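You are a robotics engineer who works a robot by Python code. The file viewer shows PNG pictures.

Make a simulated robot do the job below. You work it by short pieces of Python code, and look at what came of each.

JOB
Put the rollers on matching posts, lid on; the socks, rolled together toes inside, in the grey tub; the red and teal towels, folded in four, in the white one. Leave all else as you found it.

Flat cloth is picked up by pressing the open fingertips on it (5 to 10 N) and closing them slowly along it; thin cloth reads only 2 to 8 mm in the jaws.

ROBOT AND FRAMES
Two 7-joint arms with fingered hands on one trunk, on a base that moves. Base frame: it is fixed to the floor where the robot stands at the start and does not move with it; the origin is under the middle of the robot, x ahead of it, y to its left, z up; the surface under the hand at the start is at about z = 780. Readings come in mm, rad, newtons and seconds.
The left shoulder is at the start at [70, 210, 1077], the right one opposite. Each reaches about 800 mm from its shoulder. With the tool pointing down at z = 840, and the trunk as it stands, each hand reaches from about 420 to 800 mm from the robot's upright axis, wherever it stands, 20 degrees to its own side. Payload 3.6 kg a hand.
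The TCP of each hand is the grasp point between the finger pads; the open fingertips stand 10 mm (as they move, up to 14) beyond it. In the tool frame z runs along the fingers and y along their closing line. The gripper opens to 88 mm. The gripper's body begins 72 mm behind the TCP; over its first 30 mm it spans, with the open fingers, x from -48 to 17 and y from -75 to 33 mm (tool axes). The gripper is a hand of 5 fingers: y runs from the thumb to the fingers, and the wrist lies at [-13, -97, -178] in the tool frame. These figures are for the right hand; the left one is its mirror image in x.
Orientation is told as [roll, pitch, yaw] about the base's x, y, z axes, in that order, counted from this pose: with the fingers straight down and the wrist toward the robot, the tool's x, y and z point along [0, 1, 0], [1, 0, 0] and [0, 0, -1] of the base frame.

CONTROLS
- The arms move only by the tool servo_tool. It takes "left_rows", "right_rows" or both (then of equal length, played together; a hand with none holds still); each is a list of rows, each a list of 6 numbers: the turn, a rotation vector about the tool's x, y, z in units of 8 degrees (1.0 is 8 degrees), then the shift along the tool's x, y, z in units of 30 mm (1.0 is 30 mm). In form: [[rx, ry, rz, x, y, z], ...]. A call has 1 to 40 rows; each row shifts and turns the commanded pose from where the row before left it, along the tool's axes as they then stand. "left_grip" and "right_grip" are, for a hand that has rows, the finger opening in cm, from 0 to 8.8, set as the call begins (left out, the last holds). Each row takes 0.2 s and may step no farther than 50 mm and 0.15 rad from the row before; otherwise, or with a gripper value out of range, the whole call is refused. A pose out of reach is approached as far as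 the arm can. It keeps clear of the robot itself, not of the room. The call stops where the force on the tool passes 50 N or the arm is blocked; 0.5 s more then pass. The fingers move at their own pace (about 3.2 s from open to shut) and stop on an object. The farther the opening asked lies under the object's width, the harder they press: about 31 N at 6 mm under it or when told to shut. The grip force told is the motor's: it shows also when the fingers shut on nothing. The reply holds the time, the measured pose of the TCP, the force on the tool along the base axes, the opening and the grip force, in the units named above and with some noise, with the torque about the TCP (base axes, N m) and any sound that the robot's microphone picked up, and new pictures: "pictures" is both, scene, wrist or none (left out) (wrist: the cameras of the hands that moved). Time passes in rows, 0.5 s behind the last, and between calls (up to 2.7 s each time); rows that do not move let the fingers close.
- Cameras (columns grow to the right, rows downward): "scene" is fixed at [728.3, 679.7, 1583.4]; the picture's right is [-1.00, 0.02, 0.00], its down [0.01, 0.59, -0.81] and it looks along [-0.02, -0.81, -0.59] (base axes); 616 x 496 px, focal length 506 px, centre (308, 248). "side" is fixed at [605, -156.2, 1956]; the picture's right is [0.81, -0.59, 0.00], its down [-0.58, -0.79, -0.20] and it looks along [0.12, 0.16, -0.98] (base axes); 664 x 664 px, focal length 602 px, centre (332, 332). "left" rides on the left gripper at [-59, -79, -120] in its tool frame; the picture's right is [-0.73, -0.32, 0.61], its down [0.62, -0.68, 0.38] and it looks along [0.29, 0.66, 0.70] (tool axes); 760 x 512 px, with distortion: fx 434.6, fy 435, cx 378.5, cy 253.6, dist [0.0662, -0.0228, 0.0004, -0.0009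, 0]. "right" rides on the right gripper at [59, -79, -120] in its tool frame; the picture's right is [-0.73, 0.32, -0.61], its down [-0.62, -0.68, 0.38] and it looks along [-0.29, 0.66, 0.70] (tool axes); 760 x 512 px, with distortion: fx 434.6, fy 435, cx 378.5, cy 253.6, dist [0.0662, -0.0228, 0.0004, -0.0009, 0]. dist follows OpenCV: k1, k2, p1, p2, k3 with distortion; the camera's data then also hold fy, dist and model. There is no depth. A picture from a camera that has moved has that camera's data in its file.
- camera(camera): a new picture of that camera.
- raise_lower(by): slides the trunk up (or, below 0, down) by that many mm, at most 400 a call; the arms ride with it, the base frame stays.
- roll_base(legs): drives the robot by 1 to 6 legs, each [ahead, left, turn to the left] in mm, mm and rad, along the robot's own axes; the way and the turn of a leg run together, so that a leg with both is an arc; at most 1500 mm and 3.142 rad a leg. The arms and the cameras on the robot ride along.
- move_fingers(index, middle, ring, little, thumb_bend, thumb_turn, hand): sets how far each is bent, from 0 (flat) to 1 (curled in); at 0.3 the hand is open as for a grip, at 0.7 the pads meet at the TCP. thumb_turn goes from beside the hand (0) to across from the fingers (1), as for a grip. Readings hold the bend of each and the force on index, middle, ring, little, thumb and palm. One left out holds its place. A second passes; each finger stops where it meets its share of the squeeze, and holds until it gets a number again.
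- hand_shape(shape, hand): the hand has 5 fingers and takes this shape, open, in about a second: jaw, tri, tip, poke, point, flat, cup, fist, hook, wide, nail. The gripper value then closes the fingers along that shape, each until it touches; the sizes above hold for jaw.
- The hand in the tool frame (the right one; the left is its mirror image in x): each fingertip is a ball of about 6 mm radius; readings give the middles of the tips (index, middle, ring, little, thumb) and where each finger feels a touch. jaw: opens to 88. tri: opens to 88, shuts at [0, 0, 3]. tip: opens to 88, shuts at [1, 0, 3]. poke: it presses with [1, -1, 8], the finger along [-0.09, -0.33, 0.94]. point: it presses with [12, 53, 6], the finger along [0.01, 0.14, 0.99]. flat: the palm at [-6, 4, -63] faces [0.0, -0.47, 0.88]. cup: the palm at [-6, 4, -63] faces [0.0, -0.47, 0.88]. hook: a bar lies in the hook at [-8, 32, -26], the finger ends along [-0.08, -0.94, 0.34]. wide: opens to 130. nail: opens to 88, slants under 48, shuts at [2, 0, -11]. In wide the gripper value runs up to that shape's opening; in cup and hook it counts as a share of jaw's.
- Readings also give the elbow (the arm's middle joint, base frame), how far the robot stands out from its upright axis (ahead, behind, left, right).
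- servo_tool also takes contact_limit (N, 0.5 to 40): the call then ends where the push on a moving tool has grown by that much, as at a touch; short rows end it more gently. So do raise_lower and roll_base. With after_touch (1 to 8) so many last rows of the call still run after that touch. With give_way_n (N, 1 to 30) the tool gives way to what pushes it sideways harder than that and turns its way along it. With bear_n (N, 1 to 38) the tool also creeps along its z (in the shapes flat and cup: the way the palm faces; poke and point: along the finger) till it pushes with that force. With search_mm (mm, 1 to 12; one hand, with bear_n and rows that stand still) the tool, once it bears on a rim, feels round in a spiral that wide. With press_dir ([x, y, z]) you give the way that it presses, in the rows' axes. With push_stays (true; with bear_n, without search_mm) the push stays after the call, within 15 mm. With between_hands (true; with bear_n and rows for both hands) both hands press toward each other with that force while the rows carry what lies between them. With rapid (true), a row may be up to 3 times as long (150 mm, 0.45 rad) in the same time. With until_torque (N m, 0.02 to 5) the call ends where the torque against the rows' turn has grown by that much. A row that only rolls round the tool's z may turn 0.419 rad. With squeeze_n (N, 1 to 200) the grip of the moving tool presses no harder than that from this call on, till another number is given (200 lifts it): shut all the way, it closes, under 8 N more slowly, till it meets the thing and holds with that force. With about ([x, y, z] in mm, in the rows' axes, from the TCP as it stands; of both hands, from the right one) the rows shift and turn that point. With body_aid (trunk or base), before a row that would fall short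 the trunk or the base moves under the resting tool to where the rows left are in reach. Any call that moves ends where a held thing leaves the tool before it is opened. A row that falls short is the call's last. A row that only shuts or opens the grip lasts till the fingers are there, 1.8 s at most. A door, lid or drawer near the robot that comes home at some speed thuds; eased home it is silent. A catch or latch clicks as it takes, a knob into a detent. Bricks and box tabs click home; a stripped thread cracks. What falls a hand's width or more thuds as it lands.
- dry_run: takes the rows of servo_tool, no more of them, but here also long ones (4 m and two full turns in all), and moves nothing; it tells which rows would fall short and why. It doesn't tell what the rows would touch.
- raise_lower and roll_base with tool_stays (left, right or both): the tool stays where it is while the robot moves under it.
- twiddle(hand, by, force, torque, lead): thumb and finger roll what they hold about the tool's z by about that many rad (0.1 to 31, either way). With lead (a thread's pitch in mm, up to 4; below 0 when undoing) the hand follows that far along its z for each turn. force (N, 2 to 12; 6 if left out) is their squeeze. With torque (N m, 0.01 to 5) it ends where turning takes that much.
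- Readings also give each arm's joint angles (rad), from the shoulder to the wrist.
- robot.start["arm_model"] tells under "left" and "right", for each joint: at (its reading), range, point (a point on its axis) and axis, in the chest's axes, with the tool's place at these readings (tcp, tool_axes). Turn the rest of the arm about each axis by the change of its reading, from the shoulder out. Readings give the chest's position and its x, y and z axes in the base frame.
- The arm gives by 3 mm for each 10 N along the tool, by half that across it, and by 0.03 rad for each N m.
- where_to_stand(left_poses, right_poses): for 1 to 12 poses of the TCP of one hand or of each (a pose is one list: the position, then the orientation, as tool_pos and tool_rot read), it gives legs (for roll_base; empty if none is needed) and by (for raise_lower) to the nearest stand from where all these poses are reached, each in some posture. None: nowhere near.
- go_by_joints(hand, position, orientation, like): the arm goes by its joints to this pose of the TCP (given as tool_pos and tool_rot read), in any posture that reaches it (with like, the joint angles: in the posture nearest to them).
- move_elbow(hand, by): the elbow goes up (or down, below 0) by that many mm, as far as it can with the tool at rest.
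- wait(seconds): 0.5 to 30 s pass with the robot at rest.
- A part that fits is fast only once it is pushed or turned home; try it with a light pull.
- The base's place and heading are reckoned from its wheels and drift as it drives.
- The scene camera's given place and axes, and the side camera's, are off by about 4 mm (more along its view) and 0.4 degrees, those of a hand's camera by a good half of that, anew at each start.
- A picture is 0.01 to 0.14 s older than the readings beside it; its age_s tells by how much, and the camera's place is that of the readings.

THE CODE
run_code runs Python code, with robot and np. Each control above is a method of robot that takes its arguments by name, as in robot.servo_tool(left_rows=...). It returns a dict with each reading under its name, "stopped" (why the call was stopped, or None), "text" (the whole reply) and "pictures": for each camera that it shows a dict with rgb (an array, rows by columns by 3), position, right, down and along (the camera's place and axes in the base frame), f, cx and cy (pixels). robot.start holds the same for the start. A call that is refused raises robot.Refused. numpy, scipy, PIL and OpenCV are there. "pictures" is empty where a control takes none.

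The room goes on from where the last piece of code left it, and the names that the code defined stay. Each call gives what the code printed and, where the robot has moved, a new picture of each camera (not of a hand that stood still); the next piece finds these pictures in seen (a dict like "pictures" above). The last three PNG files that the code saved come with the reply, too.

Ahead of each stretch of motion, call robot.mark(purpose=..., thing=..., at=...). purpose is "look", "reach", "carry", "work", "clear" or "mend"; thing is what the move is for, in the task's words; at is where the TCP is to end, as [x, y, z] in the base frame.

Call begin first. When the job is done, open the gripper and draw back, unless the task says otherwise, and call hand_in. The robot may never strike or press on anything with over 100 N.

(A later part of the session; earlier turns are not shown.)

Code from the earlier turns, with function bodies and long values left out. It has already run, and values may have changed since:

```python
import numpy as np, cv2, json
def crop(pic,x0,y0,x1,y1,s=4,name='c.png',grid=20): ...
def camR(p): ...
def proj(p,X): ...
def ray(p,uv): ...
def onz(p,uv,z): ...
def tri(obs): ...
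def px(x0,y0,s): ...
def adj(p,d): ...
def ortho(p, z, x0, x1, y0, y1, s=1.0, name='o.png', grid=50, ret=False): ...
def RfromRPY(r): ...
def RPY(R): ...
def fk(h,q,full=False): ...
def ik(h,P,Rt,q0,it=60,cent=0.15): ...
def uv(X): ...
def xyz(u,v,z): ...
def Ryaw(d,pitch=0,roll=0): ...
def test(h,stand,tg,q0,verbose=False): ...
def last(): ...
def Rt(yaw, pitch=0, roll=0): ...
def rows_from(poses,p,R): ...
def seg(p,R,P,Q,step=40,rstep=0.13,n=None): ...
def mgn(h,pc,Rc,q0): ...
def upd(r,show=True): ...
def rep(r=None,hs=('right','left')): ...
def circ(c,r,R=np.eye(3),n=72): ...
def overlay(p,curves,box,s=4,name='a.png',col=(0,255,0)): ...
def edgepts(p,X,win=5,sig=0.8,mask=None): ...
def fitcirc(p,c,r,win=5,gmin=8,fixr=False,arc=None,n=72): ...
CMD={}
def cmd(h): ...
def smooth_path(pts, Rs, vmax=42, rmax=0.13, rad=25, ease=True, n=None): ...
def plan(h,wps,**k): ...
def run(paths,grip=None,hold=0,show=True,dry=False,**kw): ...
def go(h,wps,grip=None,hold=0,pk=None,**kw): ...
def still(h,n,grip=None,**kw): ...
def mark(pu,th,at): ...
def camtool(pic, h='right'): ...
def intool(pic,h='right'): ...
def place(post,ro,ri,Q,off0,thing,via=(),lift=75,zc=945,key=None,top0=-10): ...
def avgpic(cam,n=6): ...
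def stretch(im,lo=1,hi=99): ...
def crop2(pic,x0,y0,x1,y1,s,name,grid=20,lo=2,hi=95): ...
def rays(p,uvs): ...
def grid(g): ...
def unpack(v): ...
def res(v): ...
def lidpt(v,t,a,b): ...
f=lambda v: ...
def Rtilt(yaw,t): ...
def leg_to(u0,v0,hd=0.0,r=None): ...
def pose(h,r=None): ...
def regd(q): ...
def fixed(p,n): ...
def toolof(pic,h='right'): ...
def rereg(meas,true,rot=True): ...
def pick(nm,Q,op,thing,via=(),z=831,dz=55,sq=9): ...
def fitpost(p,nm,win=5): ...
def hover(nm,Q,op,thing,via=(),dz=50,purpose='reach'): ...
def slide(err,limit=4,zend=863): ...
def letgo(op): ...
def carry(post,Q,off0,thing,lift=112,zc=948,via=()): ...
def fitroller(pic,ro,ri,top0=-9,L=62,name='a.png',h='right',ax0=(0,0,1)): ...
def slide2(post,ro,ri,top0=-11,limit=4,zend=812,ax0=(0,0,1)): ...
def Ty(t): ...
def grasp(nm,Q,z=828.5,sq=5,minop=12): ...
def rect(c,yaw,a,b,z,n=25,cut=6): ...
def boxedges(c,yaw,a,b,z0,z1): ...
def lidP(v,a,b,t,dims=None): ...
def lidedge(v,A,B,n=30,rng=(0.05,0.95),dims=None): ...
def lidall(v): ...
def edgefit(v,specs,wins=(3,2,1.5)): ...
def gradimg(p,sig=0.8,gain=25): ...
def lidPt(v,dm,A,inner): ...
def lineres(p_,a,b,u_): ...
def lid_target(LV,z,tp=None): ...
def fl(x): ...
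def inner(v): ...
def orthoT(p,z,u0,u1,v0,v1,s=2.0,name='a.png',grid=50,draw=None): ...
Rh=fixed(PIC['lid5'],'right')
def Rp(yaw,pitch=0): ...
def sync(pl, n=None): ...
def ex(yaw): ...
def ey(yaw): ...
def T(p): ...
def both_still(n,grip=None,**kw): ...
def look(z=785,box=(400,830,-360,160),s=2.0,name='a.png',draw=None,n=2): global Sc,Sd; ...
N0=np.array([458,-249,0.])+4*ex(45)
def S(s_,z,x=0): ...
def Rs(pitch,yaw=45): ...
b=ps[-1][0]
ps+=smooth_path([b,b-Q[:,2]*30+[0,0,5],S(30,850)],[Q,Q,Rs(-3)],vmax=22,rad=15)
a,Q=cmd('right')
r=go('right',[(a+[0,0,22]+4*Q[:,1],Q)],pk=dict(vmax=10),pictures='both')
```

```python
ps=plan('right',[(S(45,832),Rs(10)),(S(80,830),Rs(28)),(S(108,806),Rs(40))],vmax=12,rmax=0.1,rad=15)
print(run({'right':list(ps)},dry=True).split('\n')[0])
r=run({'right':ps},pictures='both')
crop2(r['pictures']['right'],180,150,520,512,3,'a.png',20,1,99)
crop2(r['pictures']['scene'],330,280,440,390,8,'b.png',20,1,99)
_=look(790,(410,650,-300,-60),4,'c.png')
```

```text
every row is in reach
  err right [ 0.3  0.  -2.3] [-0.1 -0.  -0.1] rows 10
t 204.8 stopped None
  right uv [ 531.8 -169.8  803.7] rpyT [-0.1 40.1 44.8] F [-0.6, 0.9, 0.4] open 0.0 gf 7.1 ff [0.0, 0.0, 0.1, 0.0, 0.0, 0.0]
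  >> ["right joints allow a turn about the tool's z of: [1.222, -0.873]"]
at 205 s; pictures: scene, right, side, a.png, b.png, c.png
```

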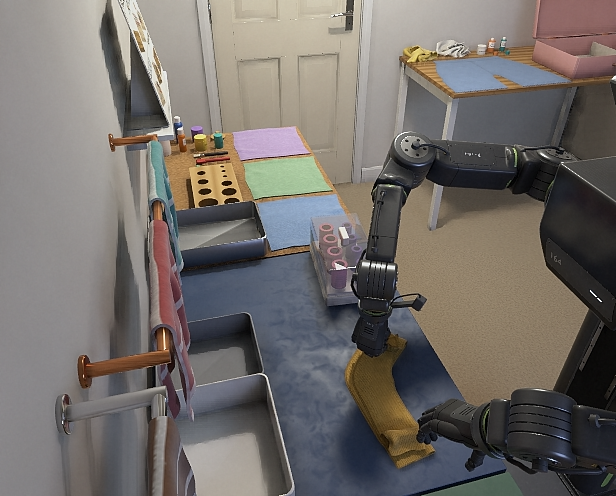

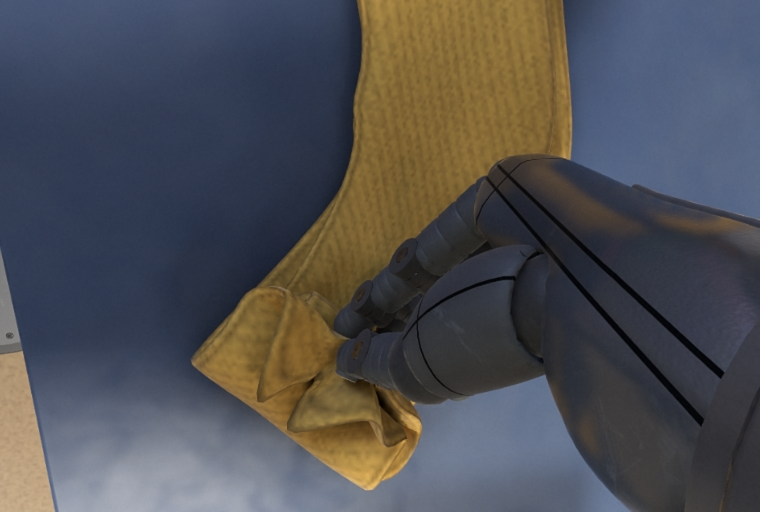

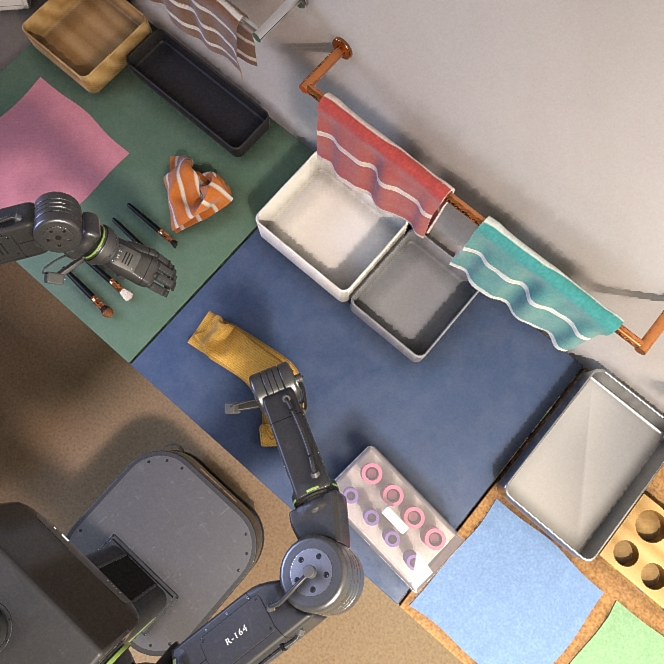

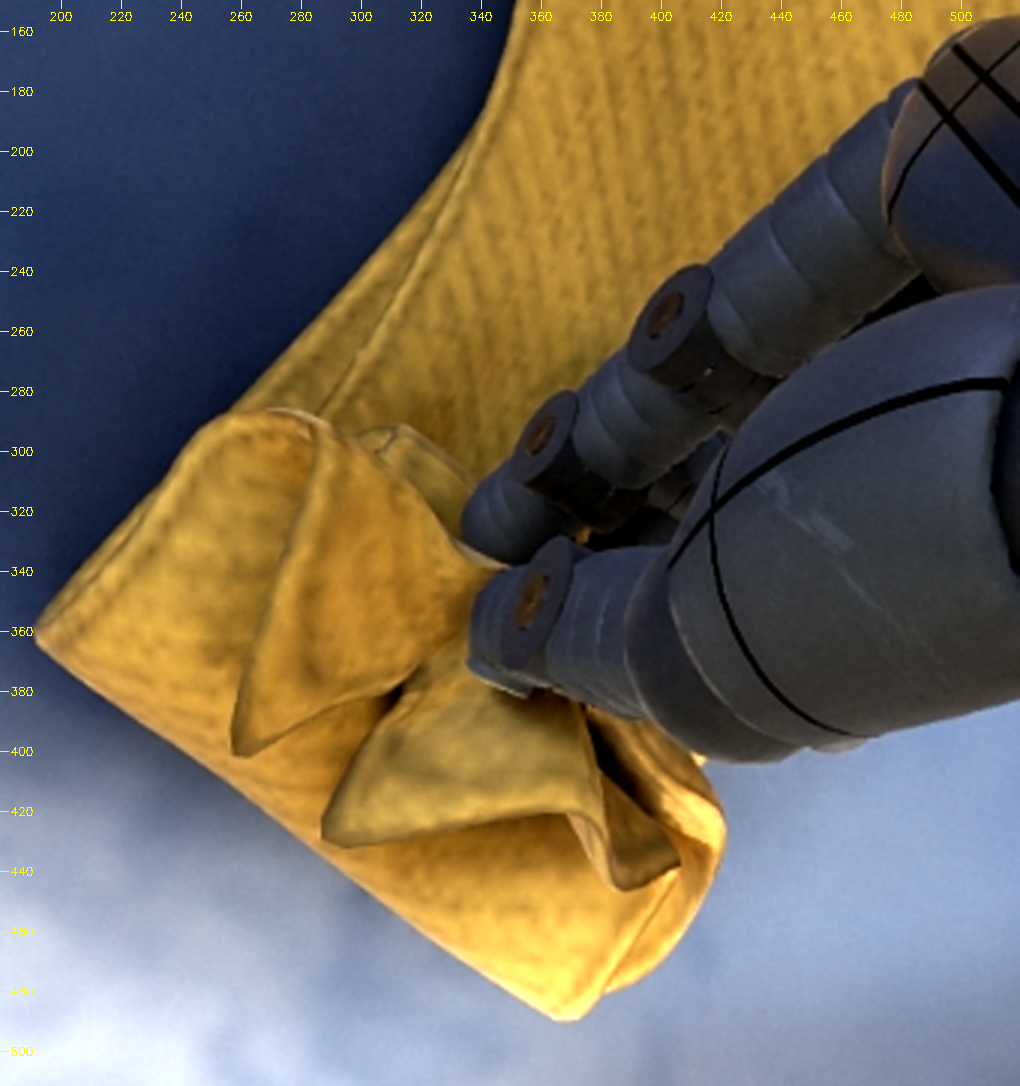

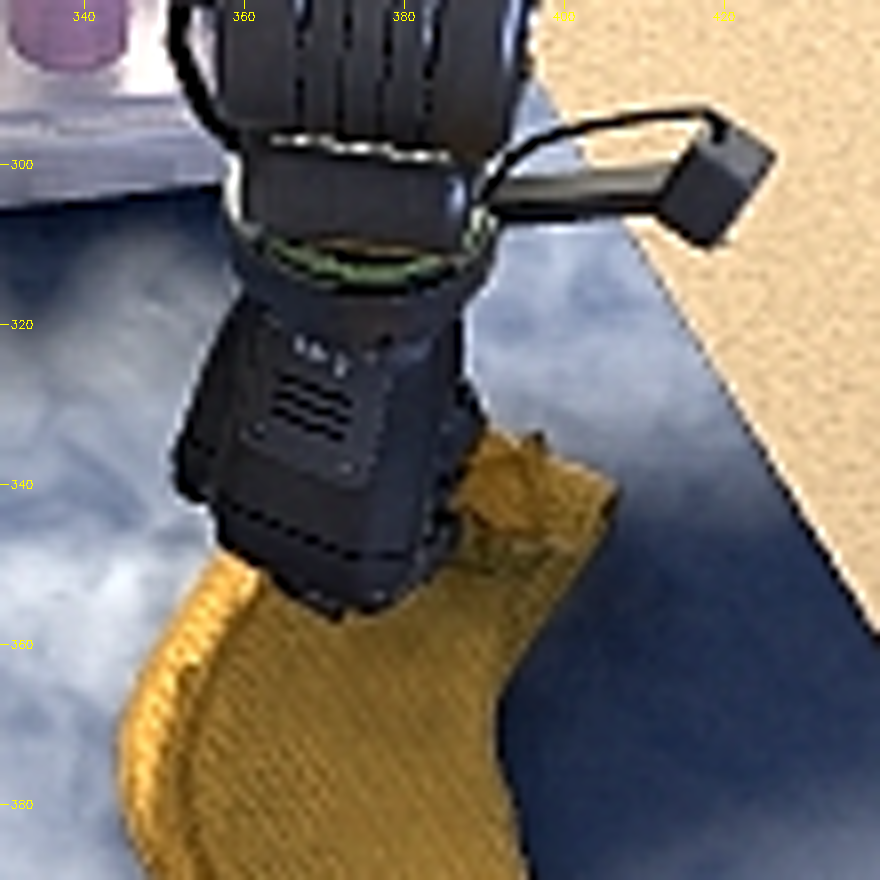

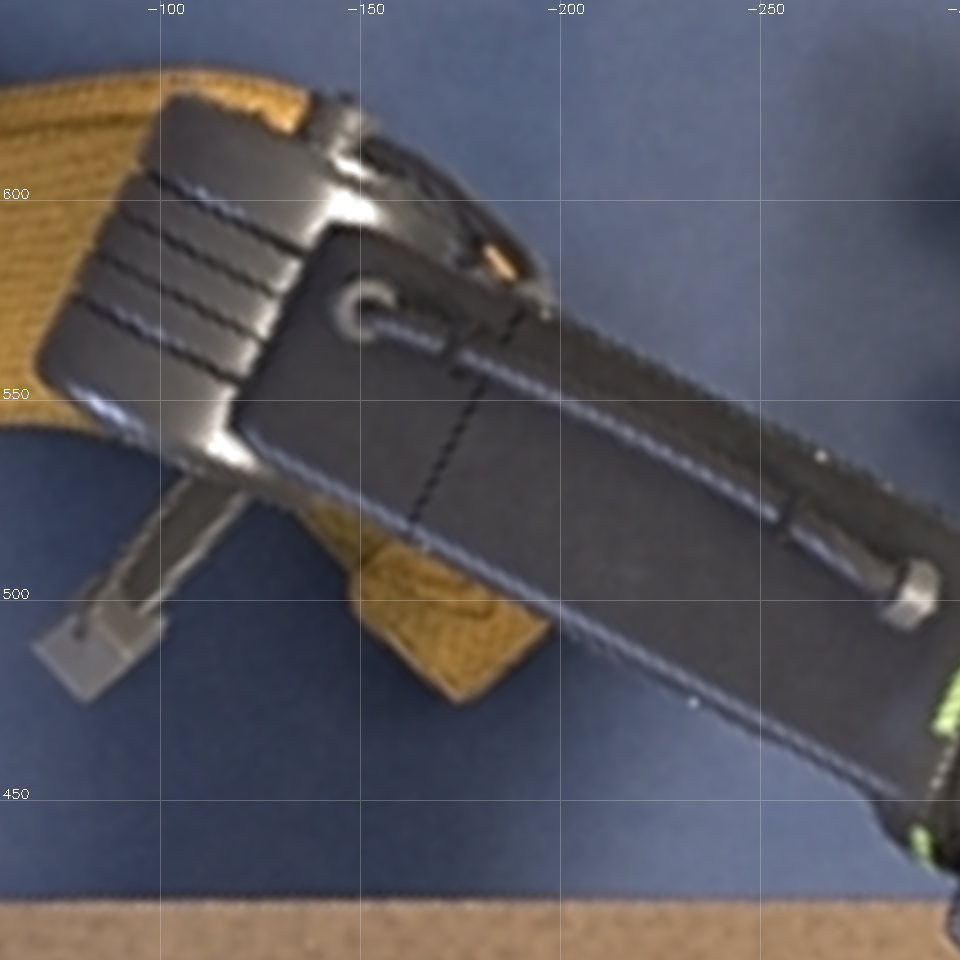

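```python
CMD.clear(); a,Q=cmd('right'); e=T(ey(45))
ps=[(a-Q[:,1]*8*min(1,k/3),Q) for k in range(1,5)]; b=ps[-1][0]
ps+=smooth_path([b,b+e*38+[0,0,-1],b+e*45+[0,0,30],S(105,865)],[Q,Q,Rs(30),Rs(0)],vmax=16,rmax=0.13,rad=10)
r=run({'right':ps},grip=20,pictures='both')
def views(r,box=(440,680,-280,-40),zt=790):
    global Rh
    Rh=fixed(r['pictures']['right'],'right')
    crop2(r['pictures']['right'],120,140,480,512,3,'a.png',20,1,99)
    crop2(r['pictures']['scene'],320,290,450,420,7,'b.png',20,1,99)
    _=orthoT(Rh,zt,*box,4,'c.png',grid=20)
views(r)
```

```text
err right [0.6 0.2 0.1] [-0.   0.2 -0. ] rows 14
t 208.3 stopped None
  right uv [ 530.  -171.9  865.1] rpyT [ 0.1  0.1 45. ] F [-0.2, 0.1, -0.4] open 21.8 gf 0.0 ff [0.1, 0.1, 0.0, 0.1, 0.1, 0.1]
  >> ["right joints allow a turn about the tool's z of: [2.618, -1.92]"]
at 208 s; pictures: scene, right, side, a.png, b.png, c.png
```

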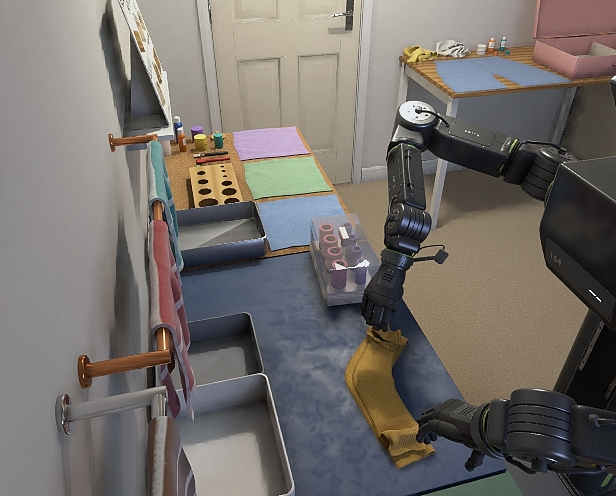

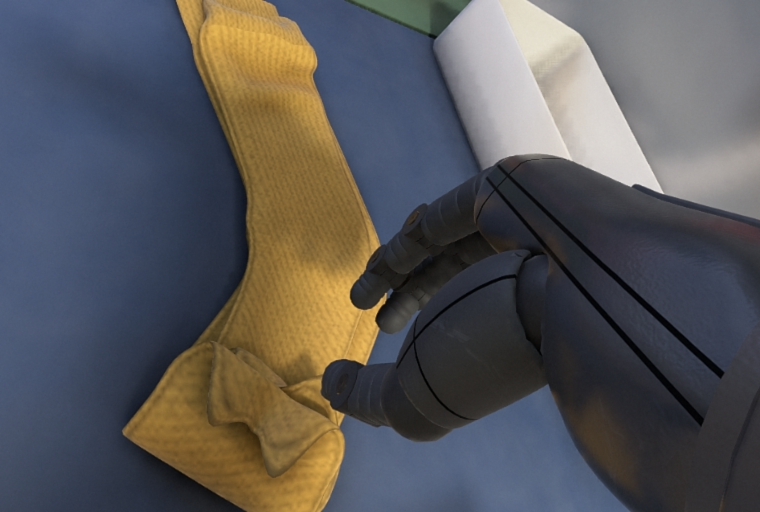

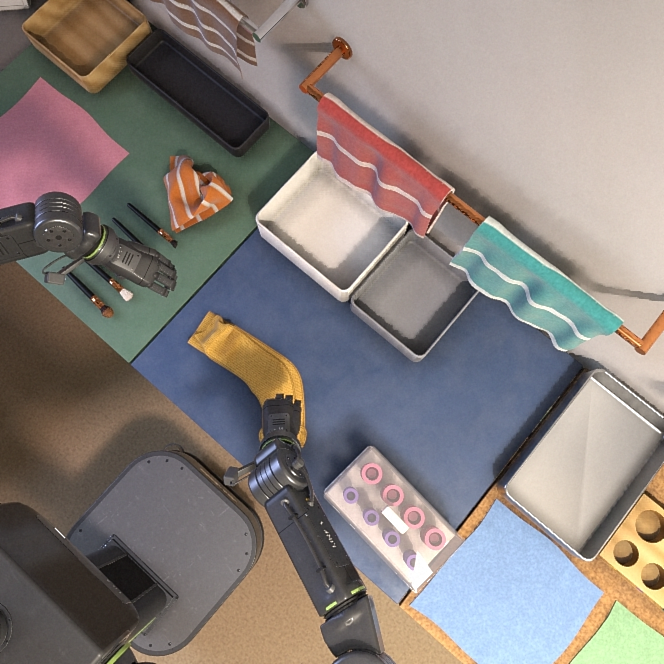

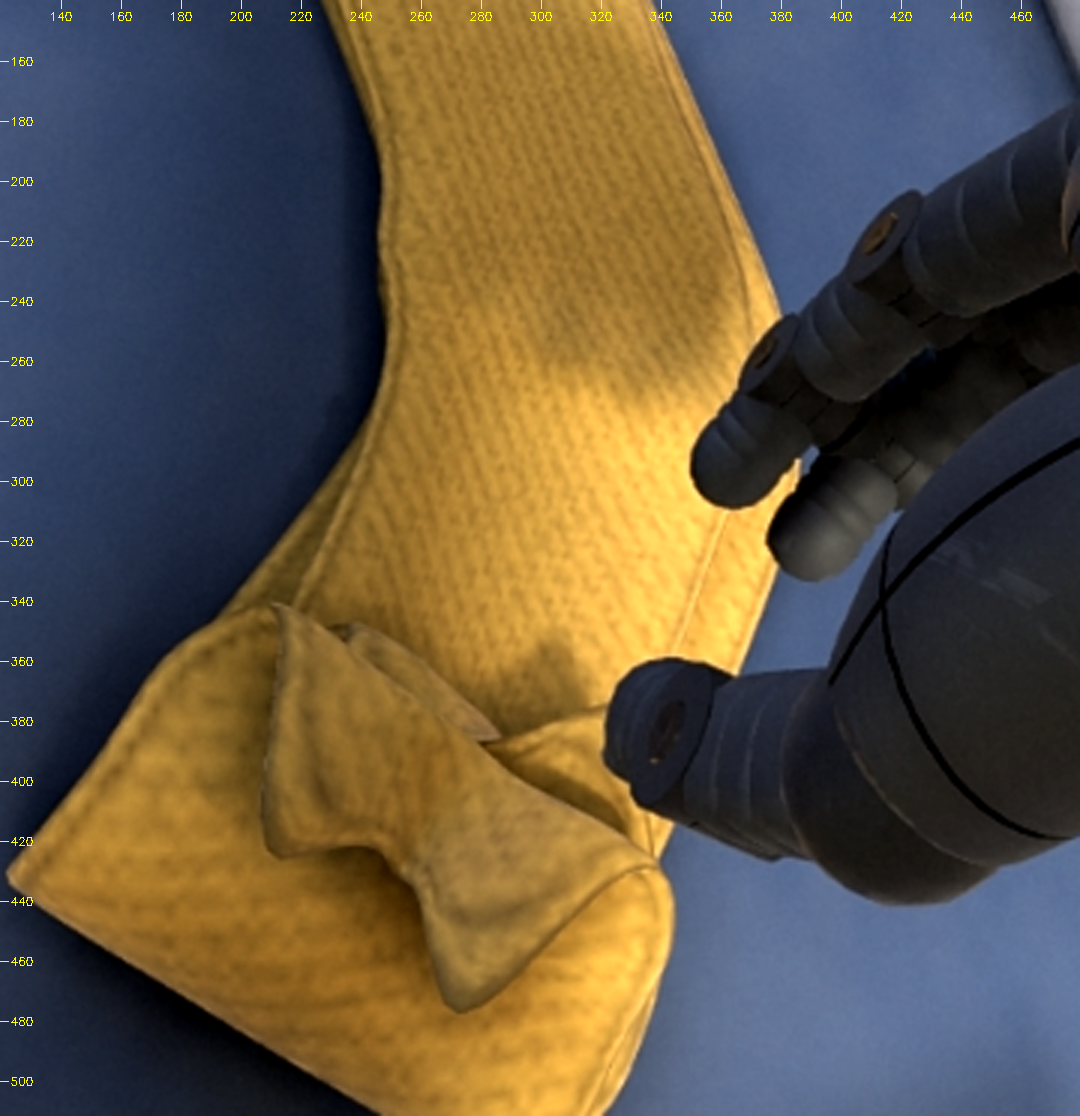

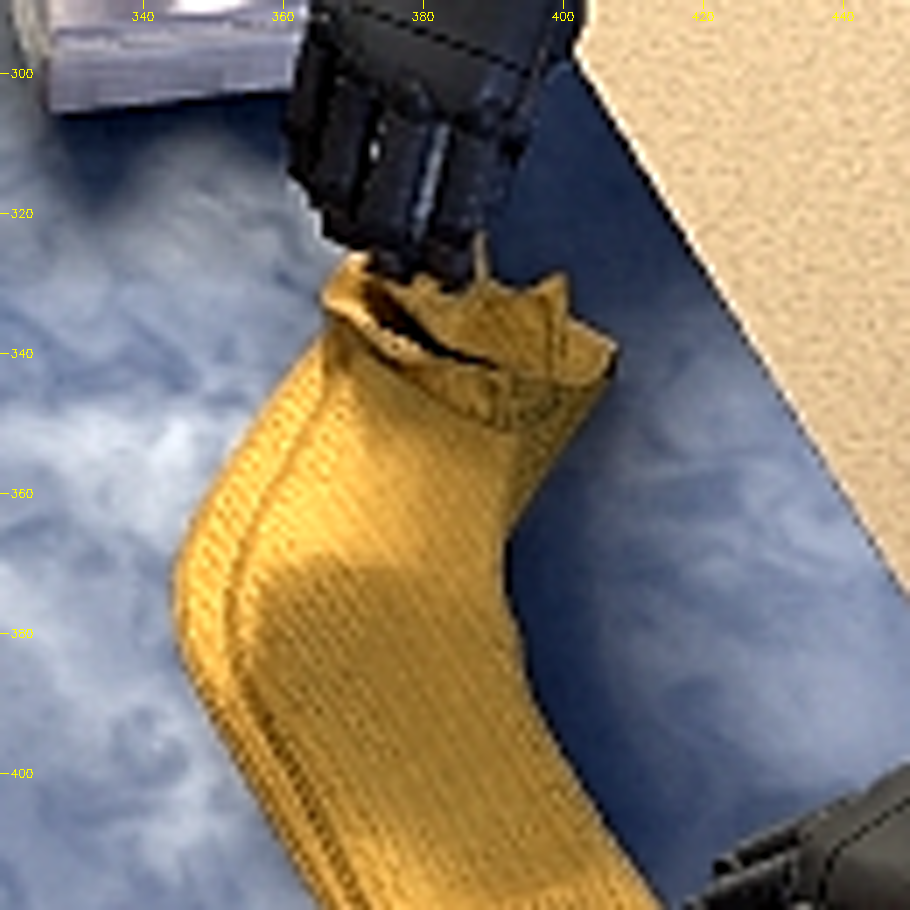

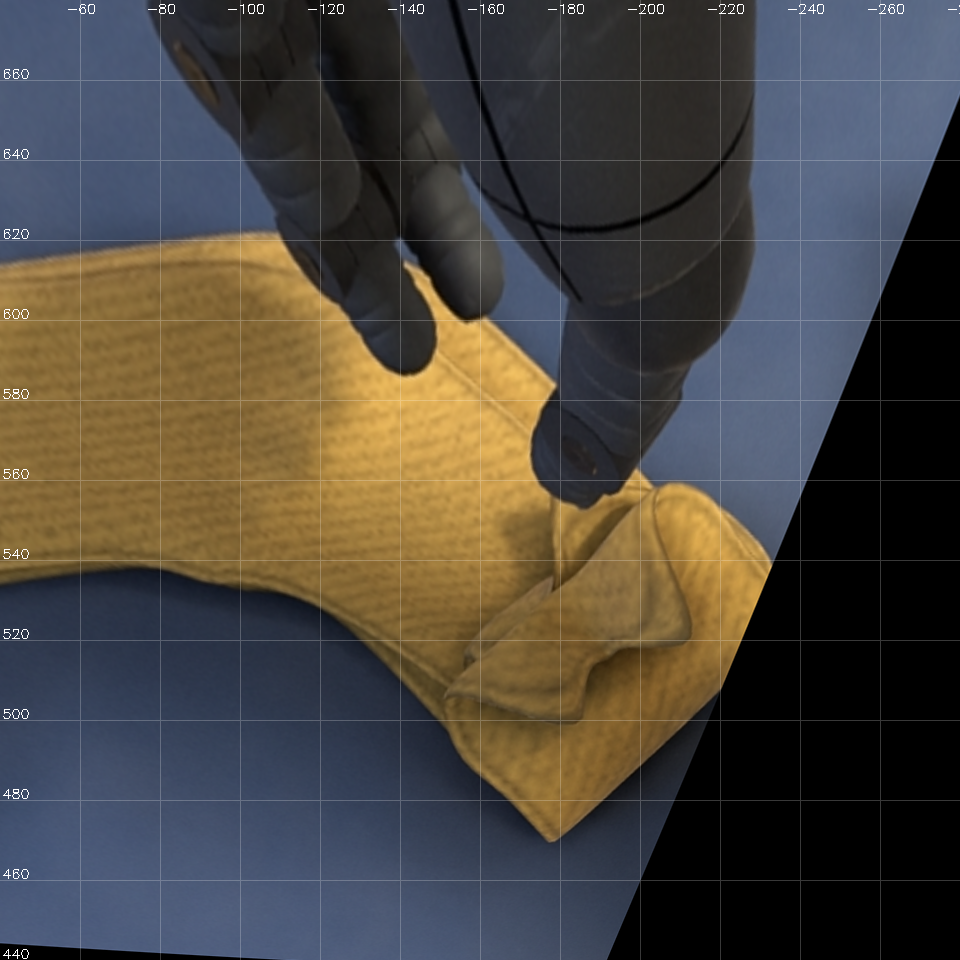

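```python
Sc=fixed(last()['pictures']['scene'],'scene'); h1=px(120,140,3); s1=px(320,290,7)
def sx(X): q=uv(X); d=q-N0; return np.array([d@ey(45),d@ex(45),q[2]]).round(1)
for nm,a_,b_ in (('earL',(275,855),(562,273)),('earR',(462,1008),(481,232)),('loopL',(10,877),(615,350)),('frontL',(275,603),(550,385)),('upperEar',(350,622),(500,415))):
    X_,e_=tri([(Rh,h1(*a_)),(Sc,s1(*b_))]); print(nm,sx(X_),e_)
def fingers(h='right',r=None):
    r=r or last(); t,R=pose(h,r); return np.array([t+R@np.array(f) for f in r[h+'_fingertips']])
```

```text
earL [ 67.6  18.4 820.6] [array([1.4, 0.6]), array([0.2, 0.1])]
earR [ 63.9 -10.  820.8] [array([-0., -0.]), array([-0., -0.])]
loopL [ 59.1  36.6 789.1] [array([3.6, 1.2]), array([0.6, 0.2])]
frontL [ 97.6  30.7 805.4] [array([6.4, 2.9]), array([1.2, 0.6])]
upperEar [105.8  19.  793.9] [array([4.9, 2.3]), array([1. , 0.5])]
at 208 s; pictures: none, as the robot has not moved
```

```python
Q=Rs(-10); mark('reach','back of the sock roll',S(69,796))
ps=plan('right',[(S(35,850),Rs(-5)),(S(22,809),Q),(S(60,807),Q),(S(69,803),Q)],vmax=20,rad=12)
r=run({'right':ps},grip=26,show=False)
r=still('right',6,bear_n=6,pictures='both'); print([sx(f) for f in fingers()])
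views(r)
```

```text
err right [ 0.9  0.5 -6.8] [ 0.1 -0.  -0. ] rows 6
t 212.4 stopped None
  right uv [ 504.9 -197.1  796.2] rpyT [ -0.  -10.1  45. ] F [-0.8, -0.8, 2.2] open 26.4 gf 0.0 ff [0.0, 0.0, 0.0, 0.0, 0.0, 0.1]
  >> ["right joints allow a turn about the tool's z of: [0.873, -0.349]"]
[array([ 90.4,   3.7, 795.9]), array([ 89.5,  -9.5, 796.5]), array([ 89.1, -23.3, 799.3]), array([ 88.6, -35.5, 809.2]), array([ 50.1,   0.4, 790.4])]
at 213 s; pictures: scene, right, side, a.png, b.png, c.png
```

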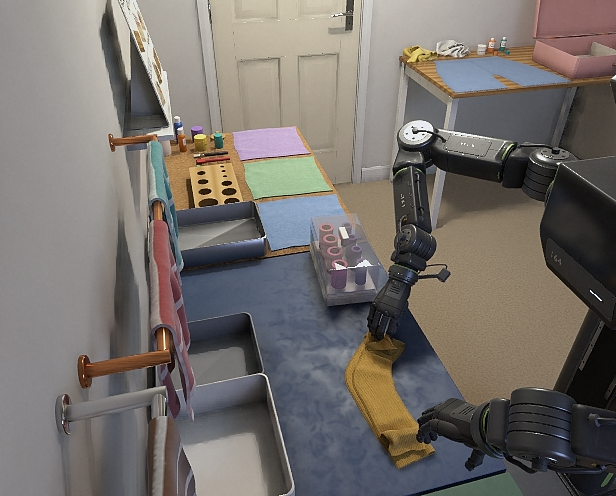

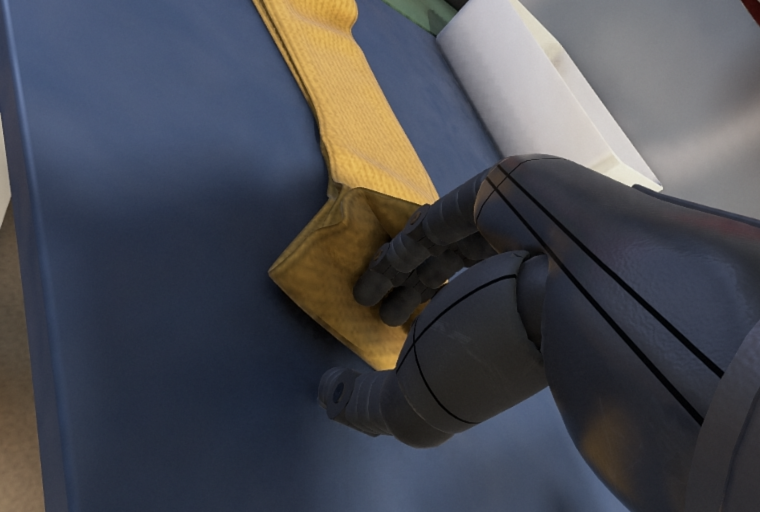

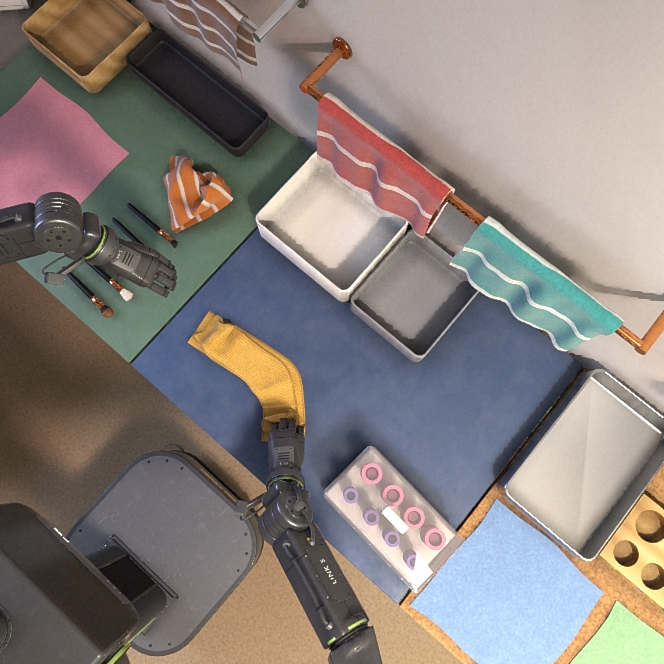

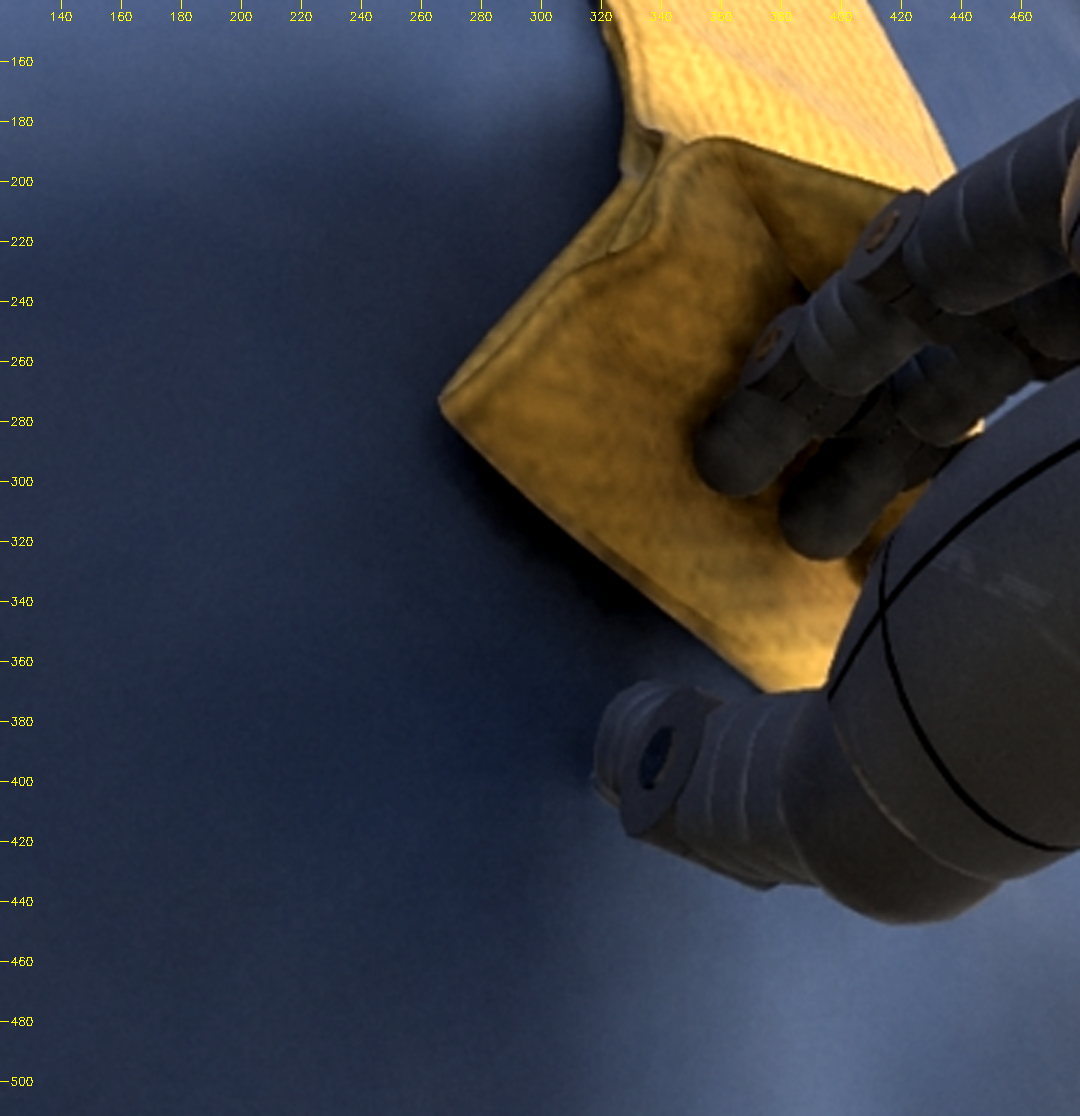

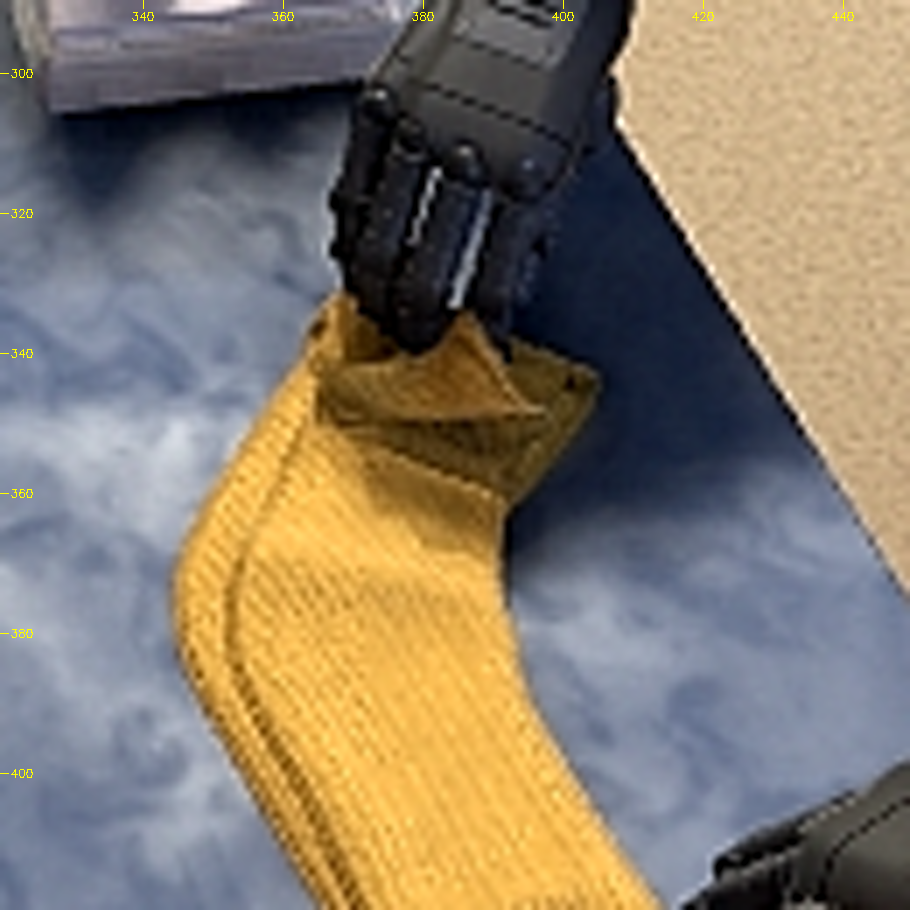

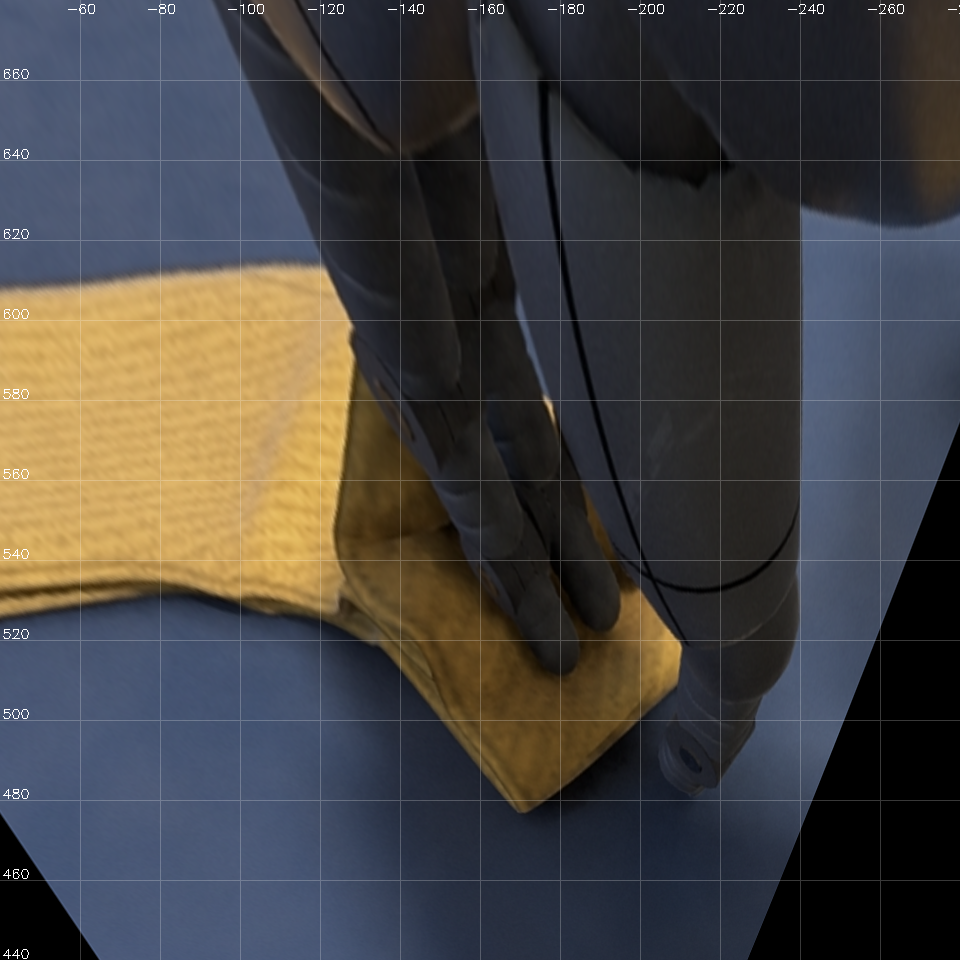

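```python
r=still('right',5,bear_n=6,show=False); rep(r,['right']); print([sx(f) for f in fingers()])
a,Q=cmd('right'); e=T(ey(45)); mark('work','roll the socks',S(150,810))
r=run({'right':[(a+e*13*min(1,k/7),Q) for k in range(1,9)]},grip=0,bear_n=6,squeeze_n=7.5,pictures='both'); print(r['right_fingertips'])
views(r)
```

```text
t 215.9 stopped None
  right uv [ 505.3 -196.7  794.7] rpyT [ -0.  -10.1  45. ] F [-0.9, -1.5, 4.1] open 27.4 gf 0.1 ff [0.0, 0.0, 0.0, 0.0, 0.0, 0.0]
[array([ 90.3,   4. , 795.7]), array([ 90.1,  -9.5, 795. ]), array([ 89.7, -23.3, 797.8]), array([ 89.2, -35.5, 807.7]), array([ 50.6,   0.4, 788.9])]
  err right [-1.1 -0.6  2.4] [ 0.  -0.   0.1] rows 8
t 218.0 stopped None
  right uv [ 513.3 -187.9  797.1] rpyT [  0.  -10.1  45.1] F [-1.4, -1.4, 7.1] open 0.0 gf 1.9 ff [0.0, 0.0, 0.0, 0.0, 0.0, 0.0]
  >> ["right joints allow a turn about the tool's z of: [0.873, -0.349]"]
[[6.1, 0.8, 2.2], [-8.7, -1.1, 4.2], [-22.8, -0.3, -0.4], [-36.2, -0.1, -10.5], [-1.7, -5.2, 3.9]]
at 218 s; pictures: scene, right, side, a.png, b.png, c.png
```

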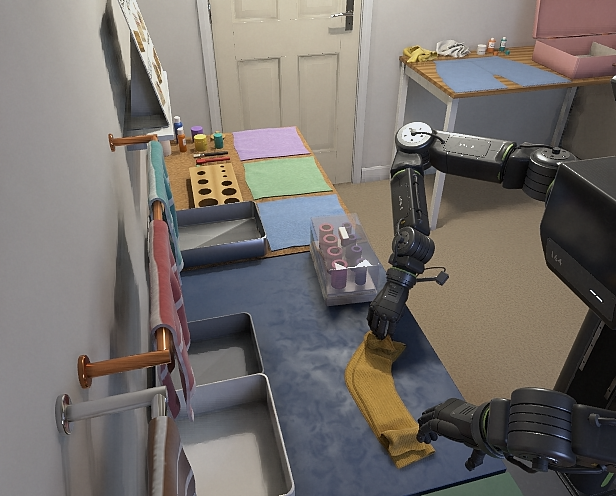

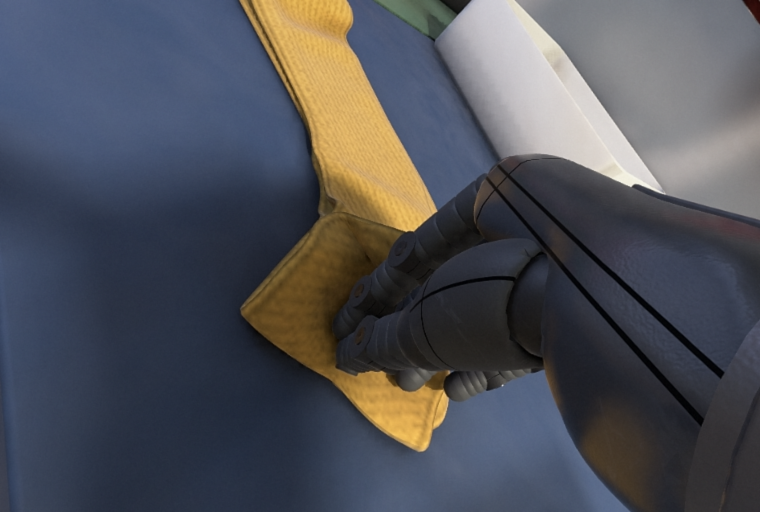

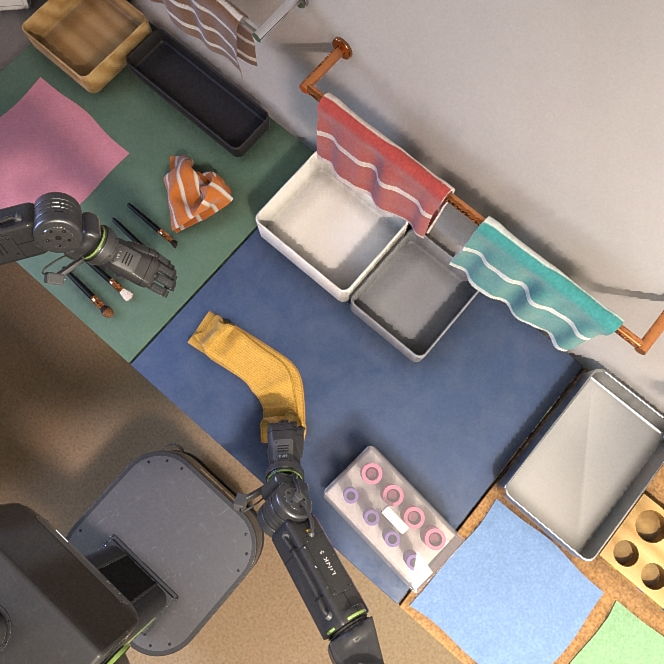

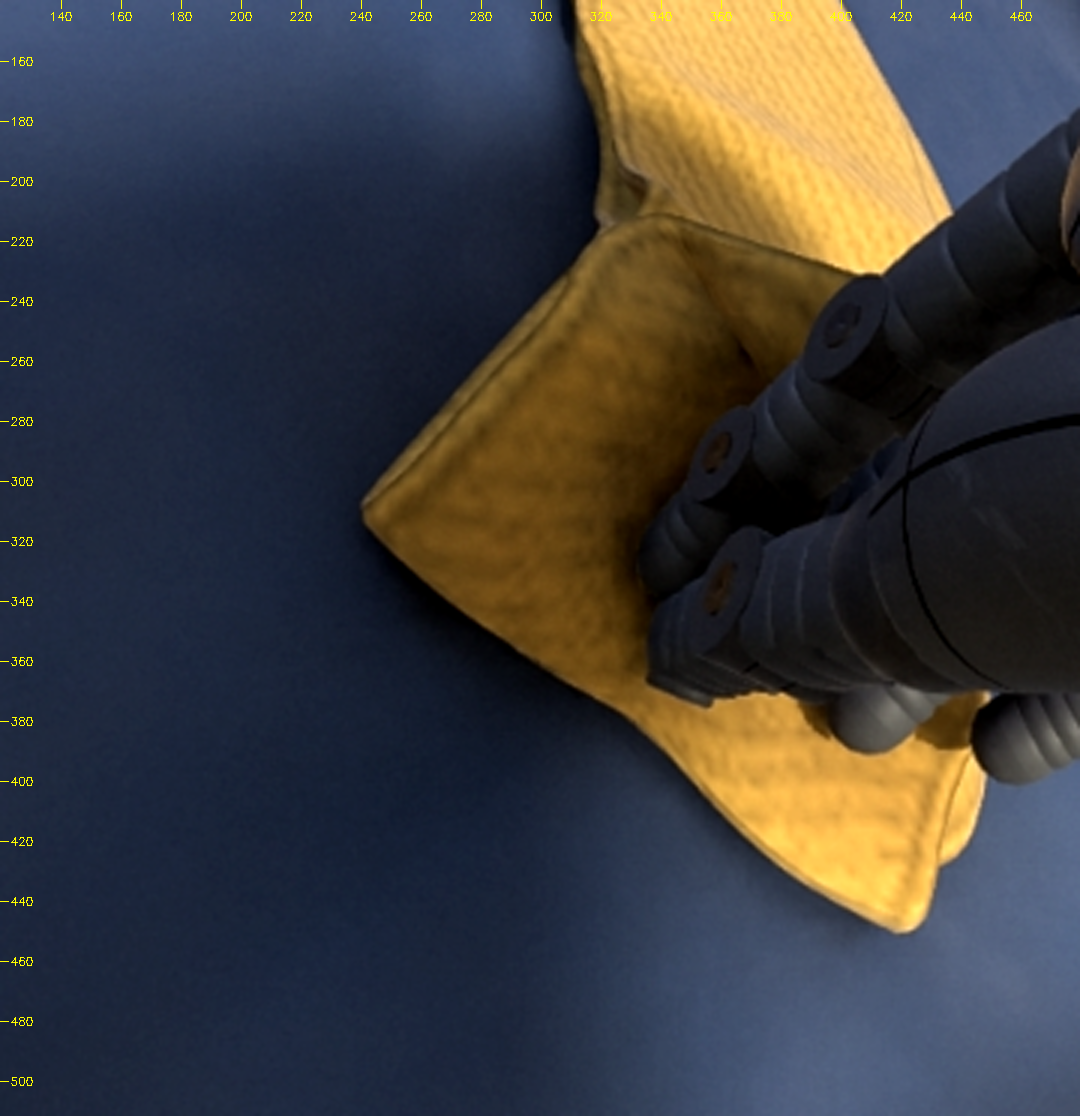

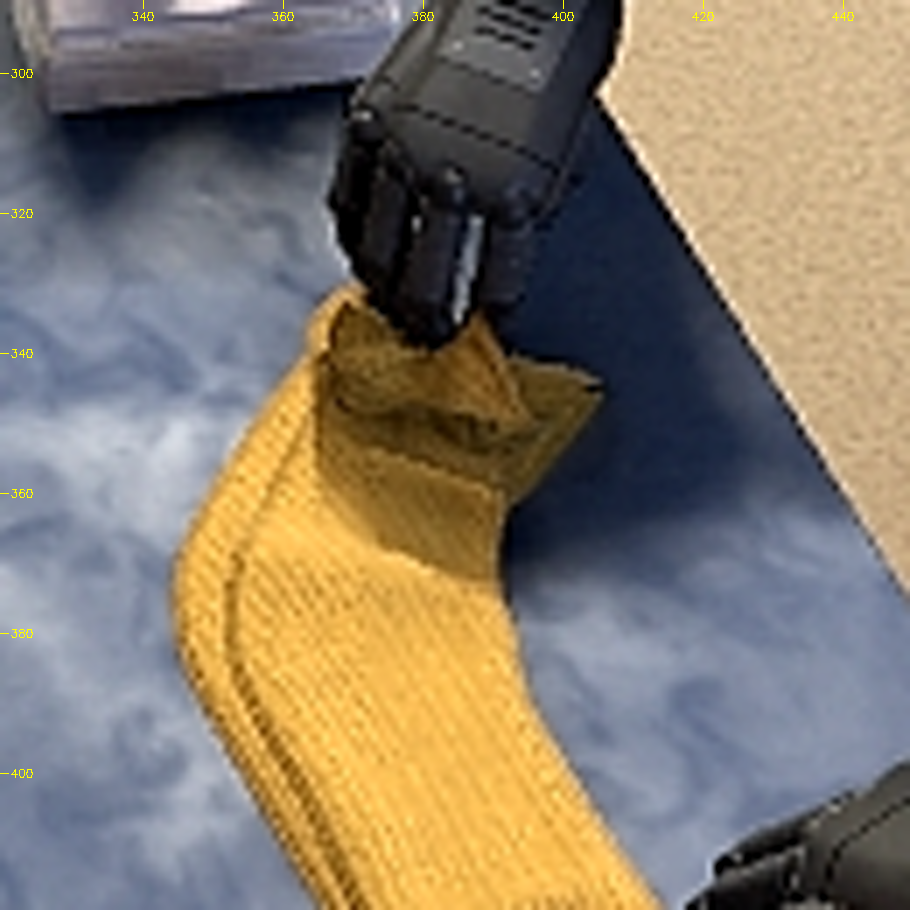

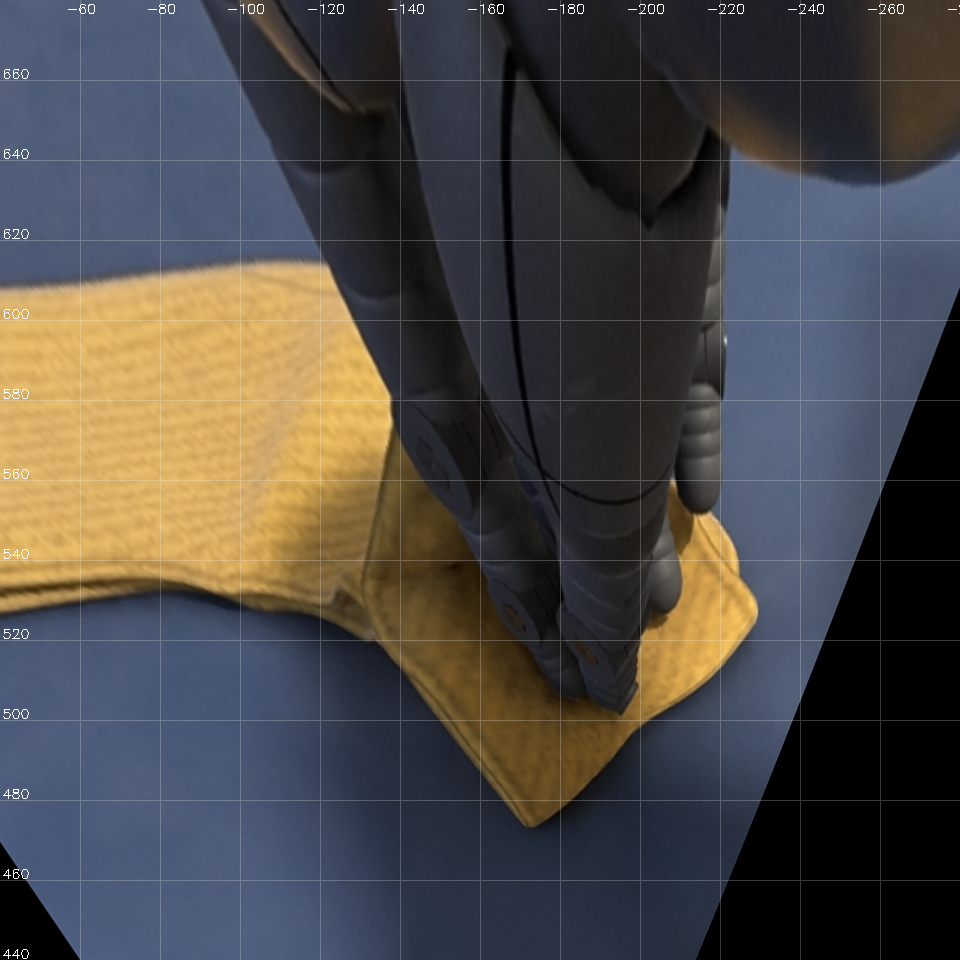

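```python
CMD.clear(); a,Q=cmd('right'); mark('mend','sock roll',S(82,800))
go('right',[(a+[0,0,13],Q)],pk=dict(n=2),show=False)
r=run({'right':smooth_path([cmd('right')[0],S(81,808)],[Q,Rs(-8)],n=3)},grip=48,hold=6,pictures='both'); print([sx(f) for f in fingers()])
views(r)
```

```text
err right [ 0.6  0.2 -2.3] [-0.1  0.2 -0. ] rows 9
t 221.1 stopped None
  right uv [ 513.  -188.9  805.7] rpyT [ 0.1 -7.8 45. ] F [-0.1, -0.4, 0.0] open 47.2 gf 0.1 ff [0.0, 0.1, 0.0, 0.0, 0.0, 0.1]
  >> ["right joints allow a turn about the tool's z of: [2.443, -0.349]"]
[array([112.1,   4.8, 806.3]), array([111.2,  -9.8, 805.7]), array([111.8, -23.4, 809.8]), array([111.6, -36.5, 820.1]), array([ 51.5,  -0.3, 797.5])]
at 221 s; pictures: scene, right, side, a.png, b.png, c.png
```

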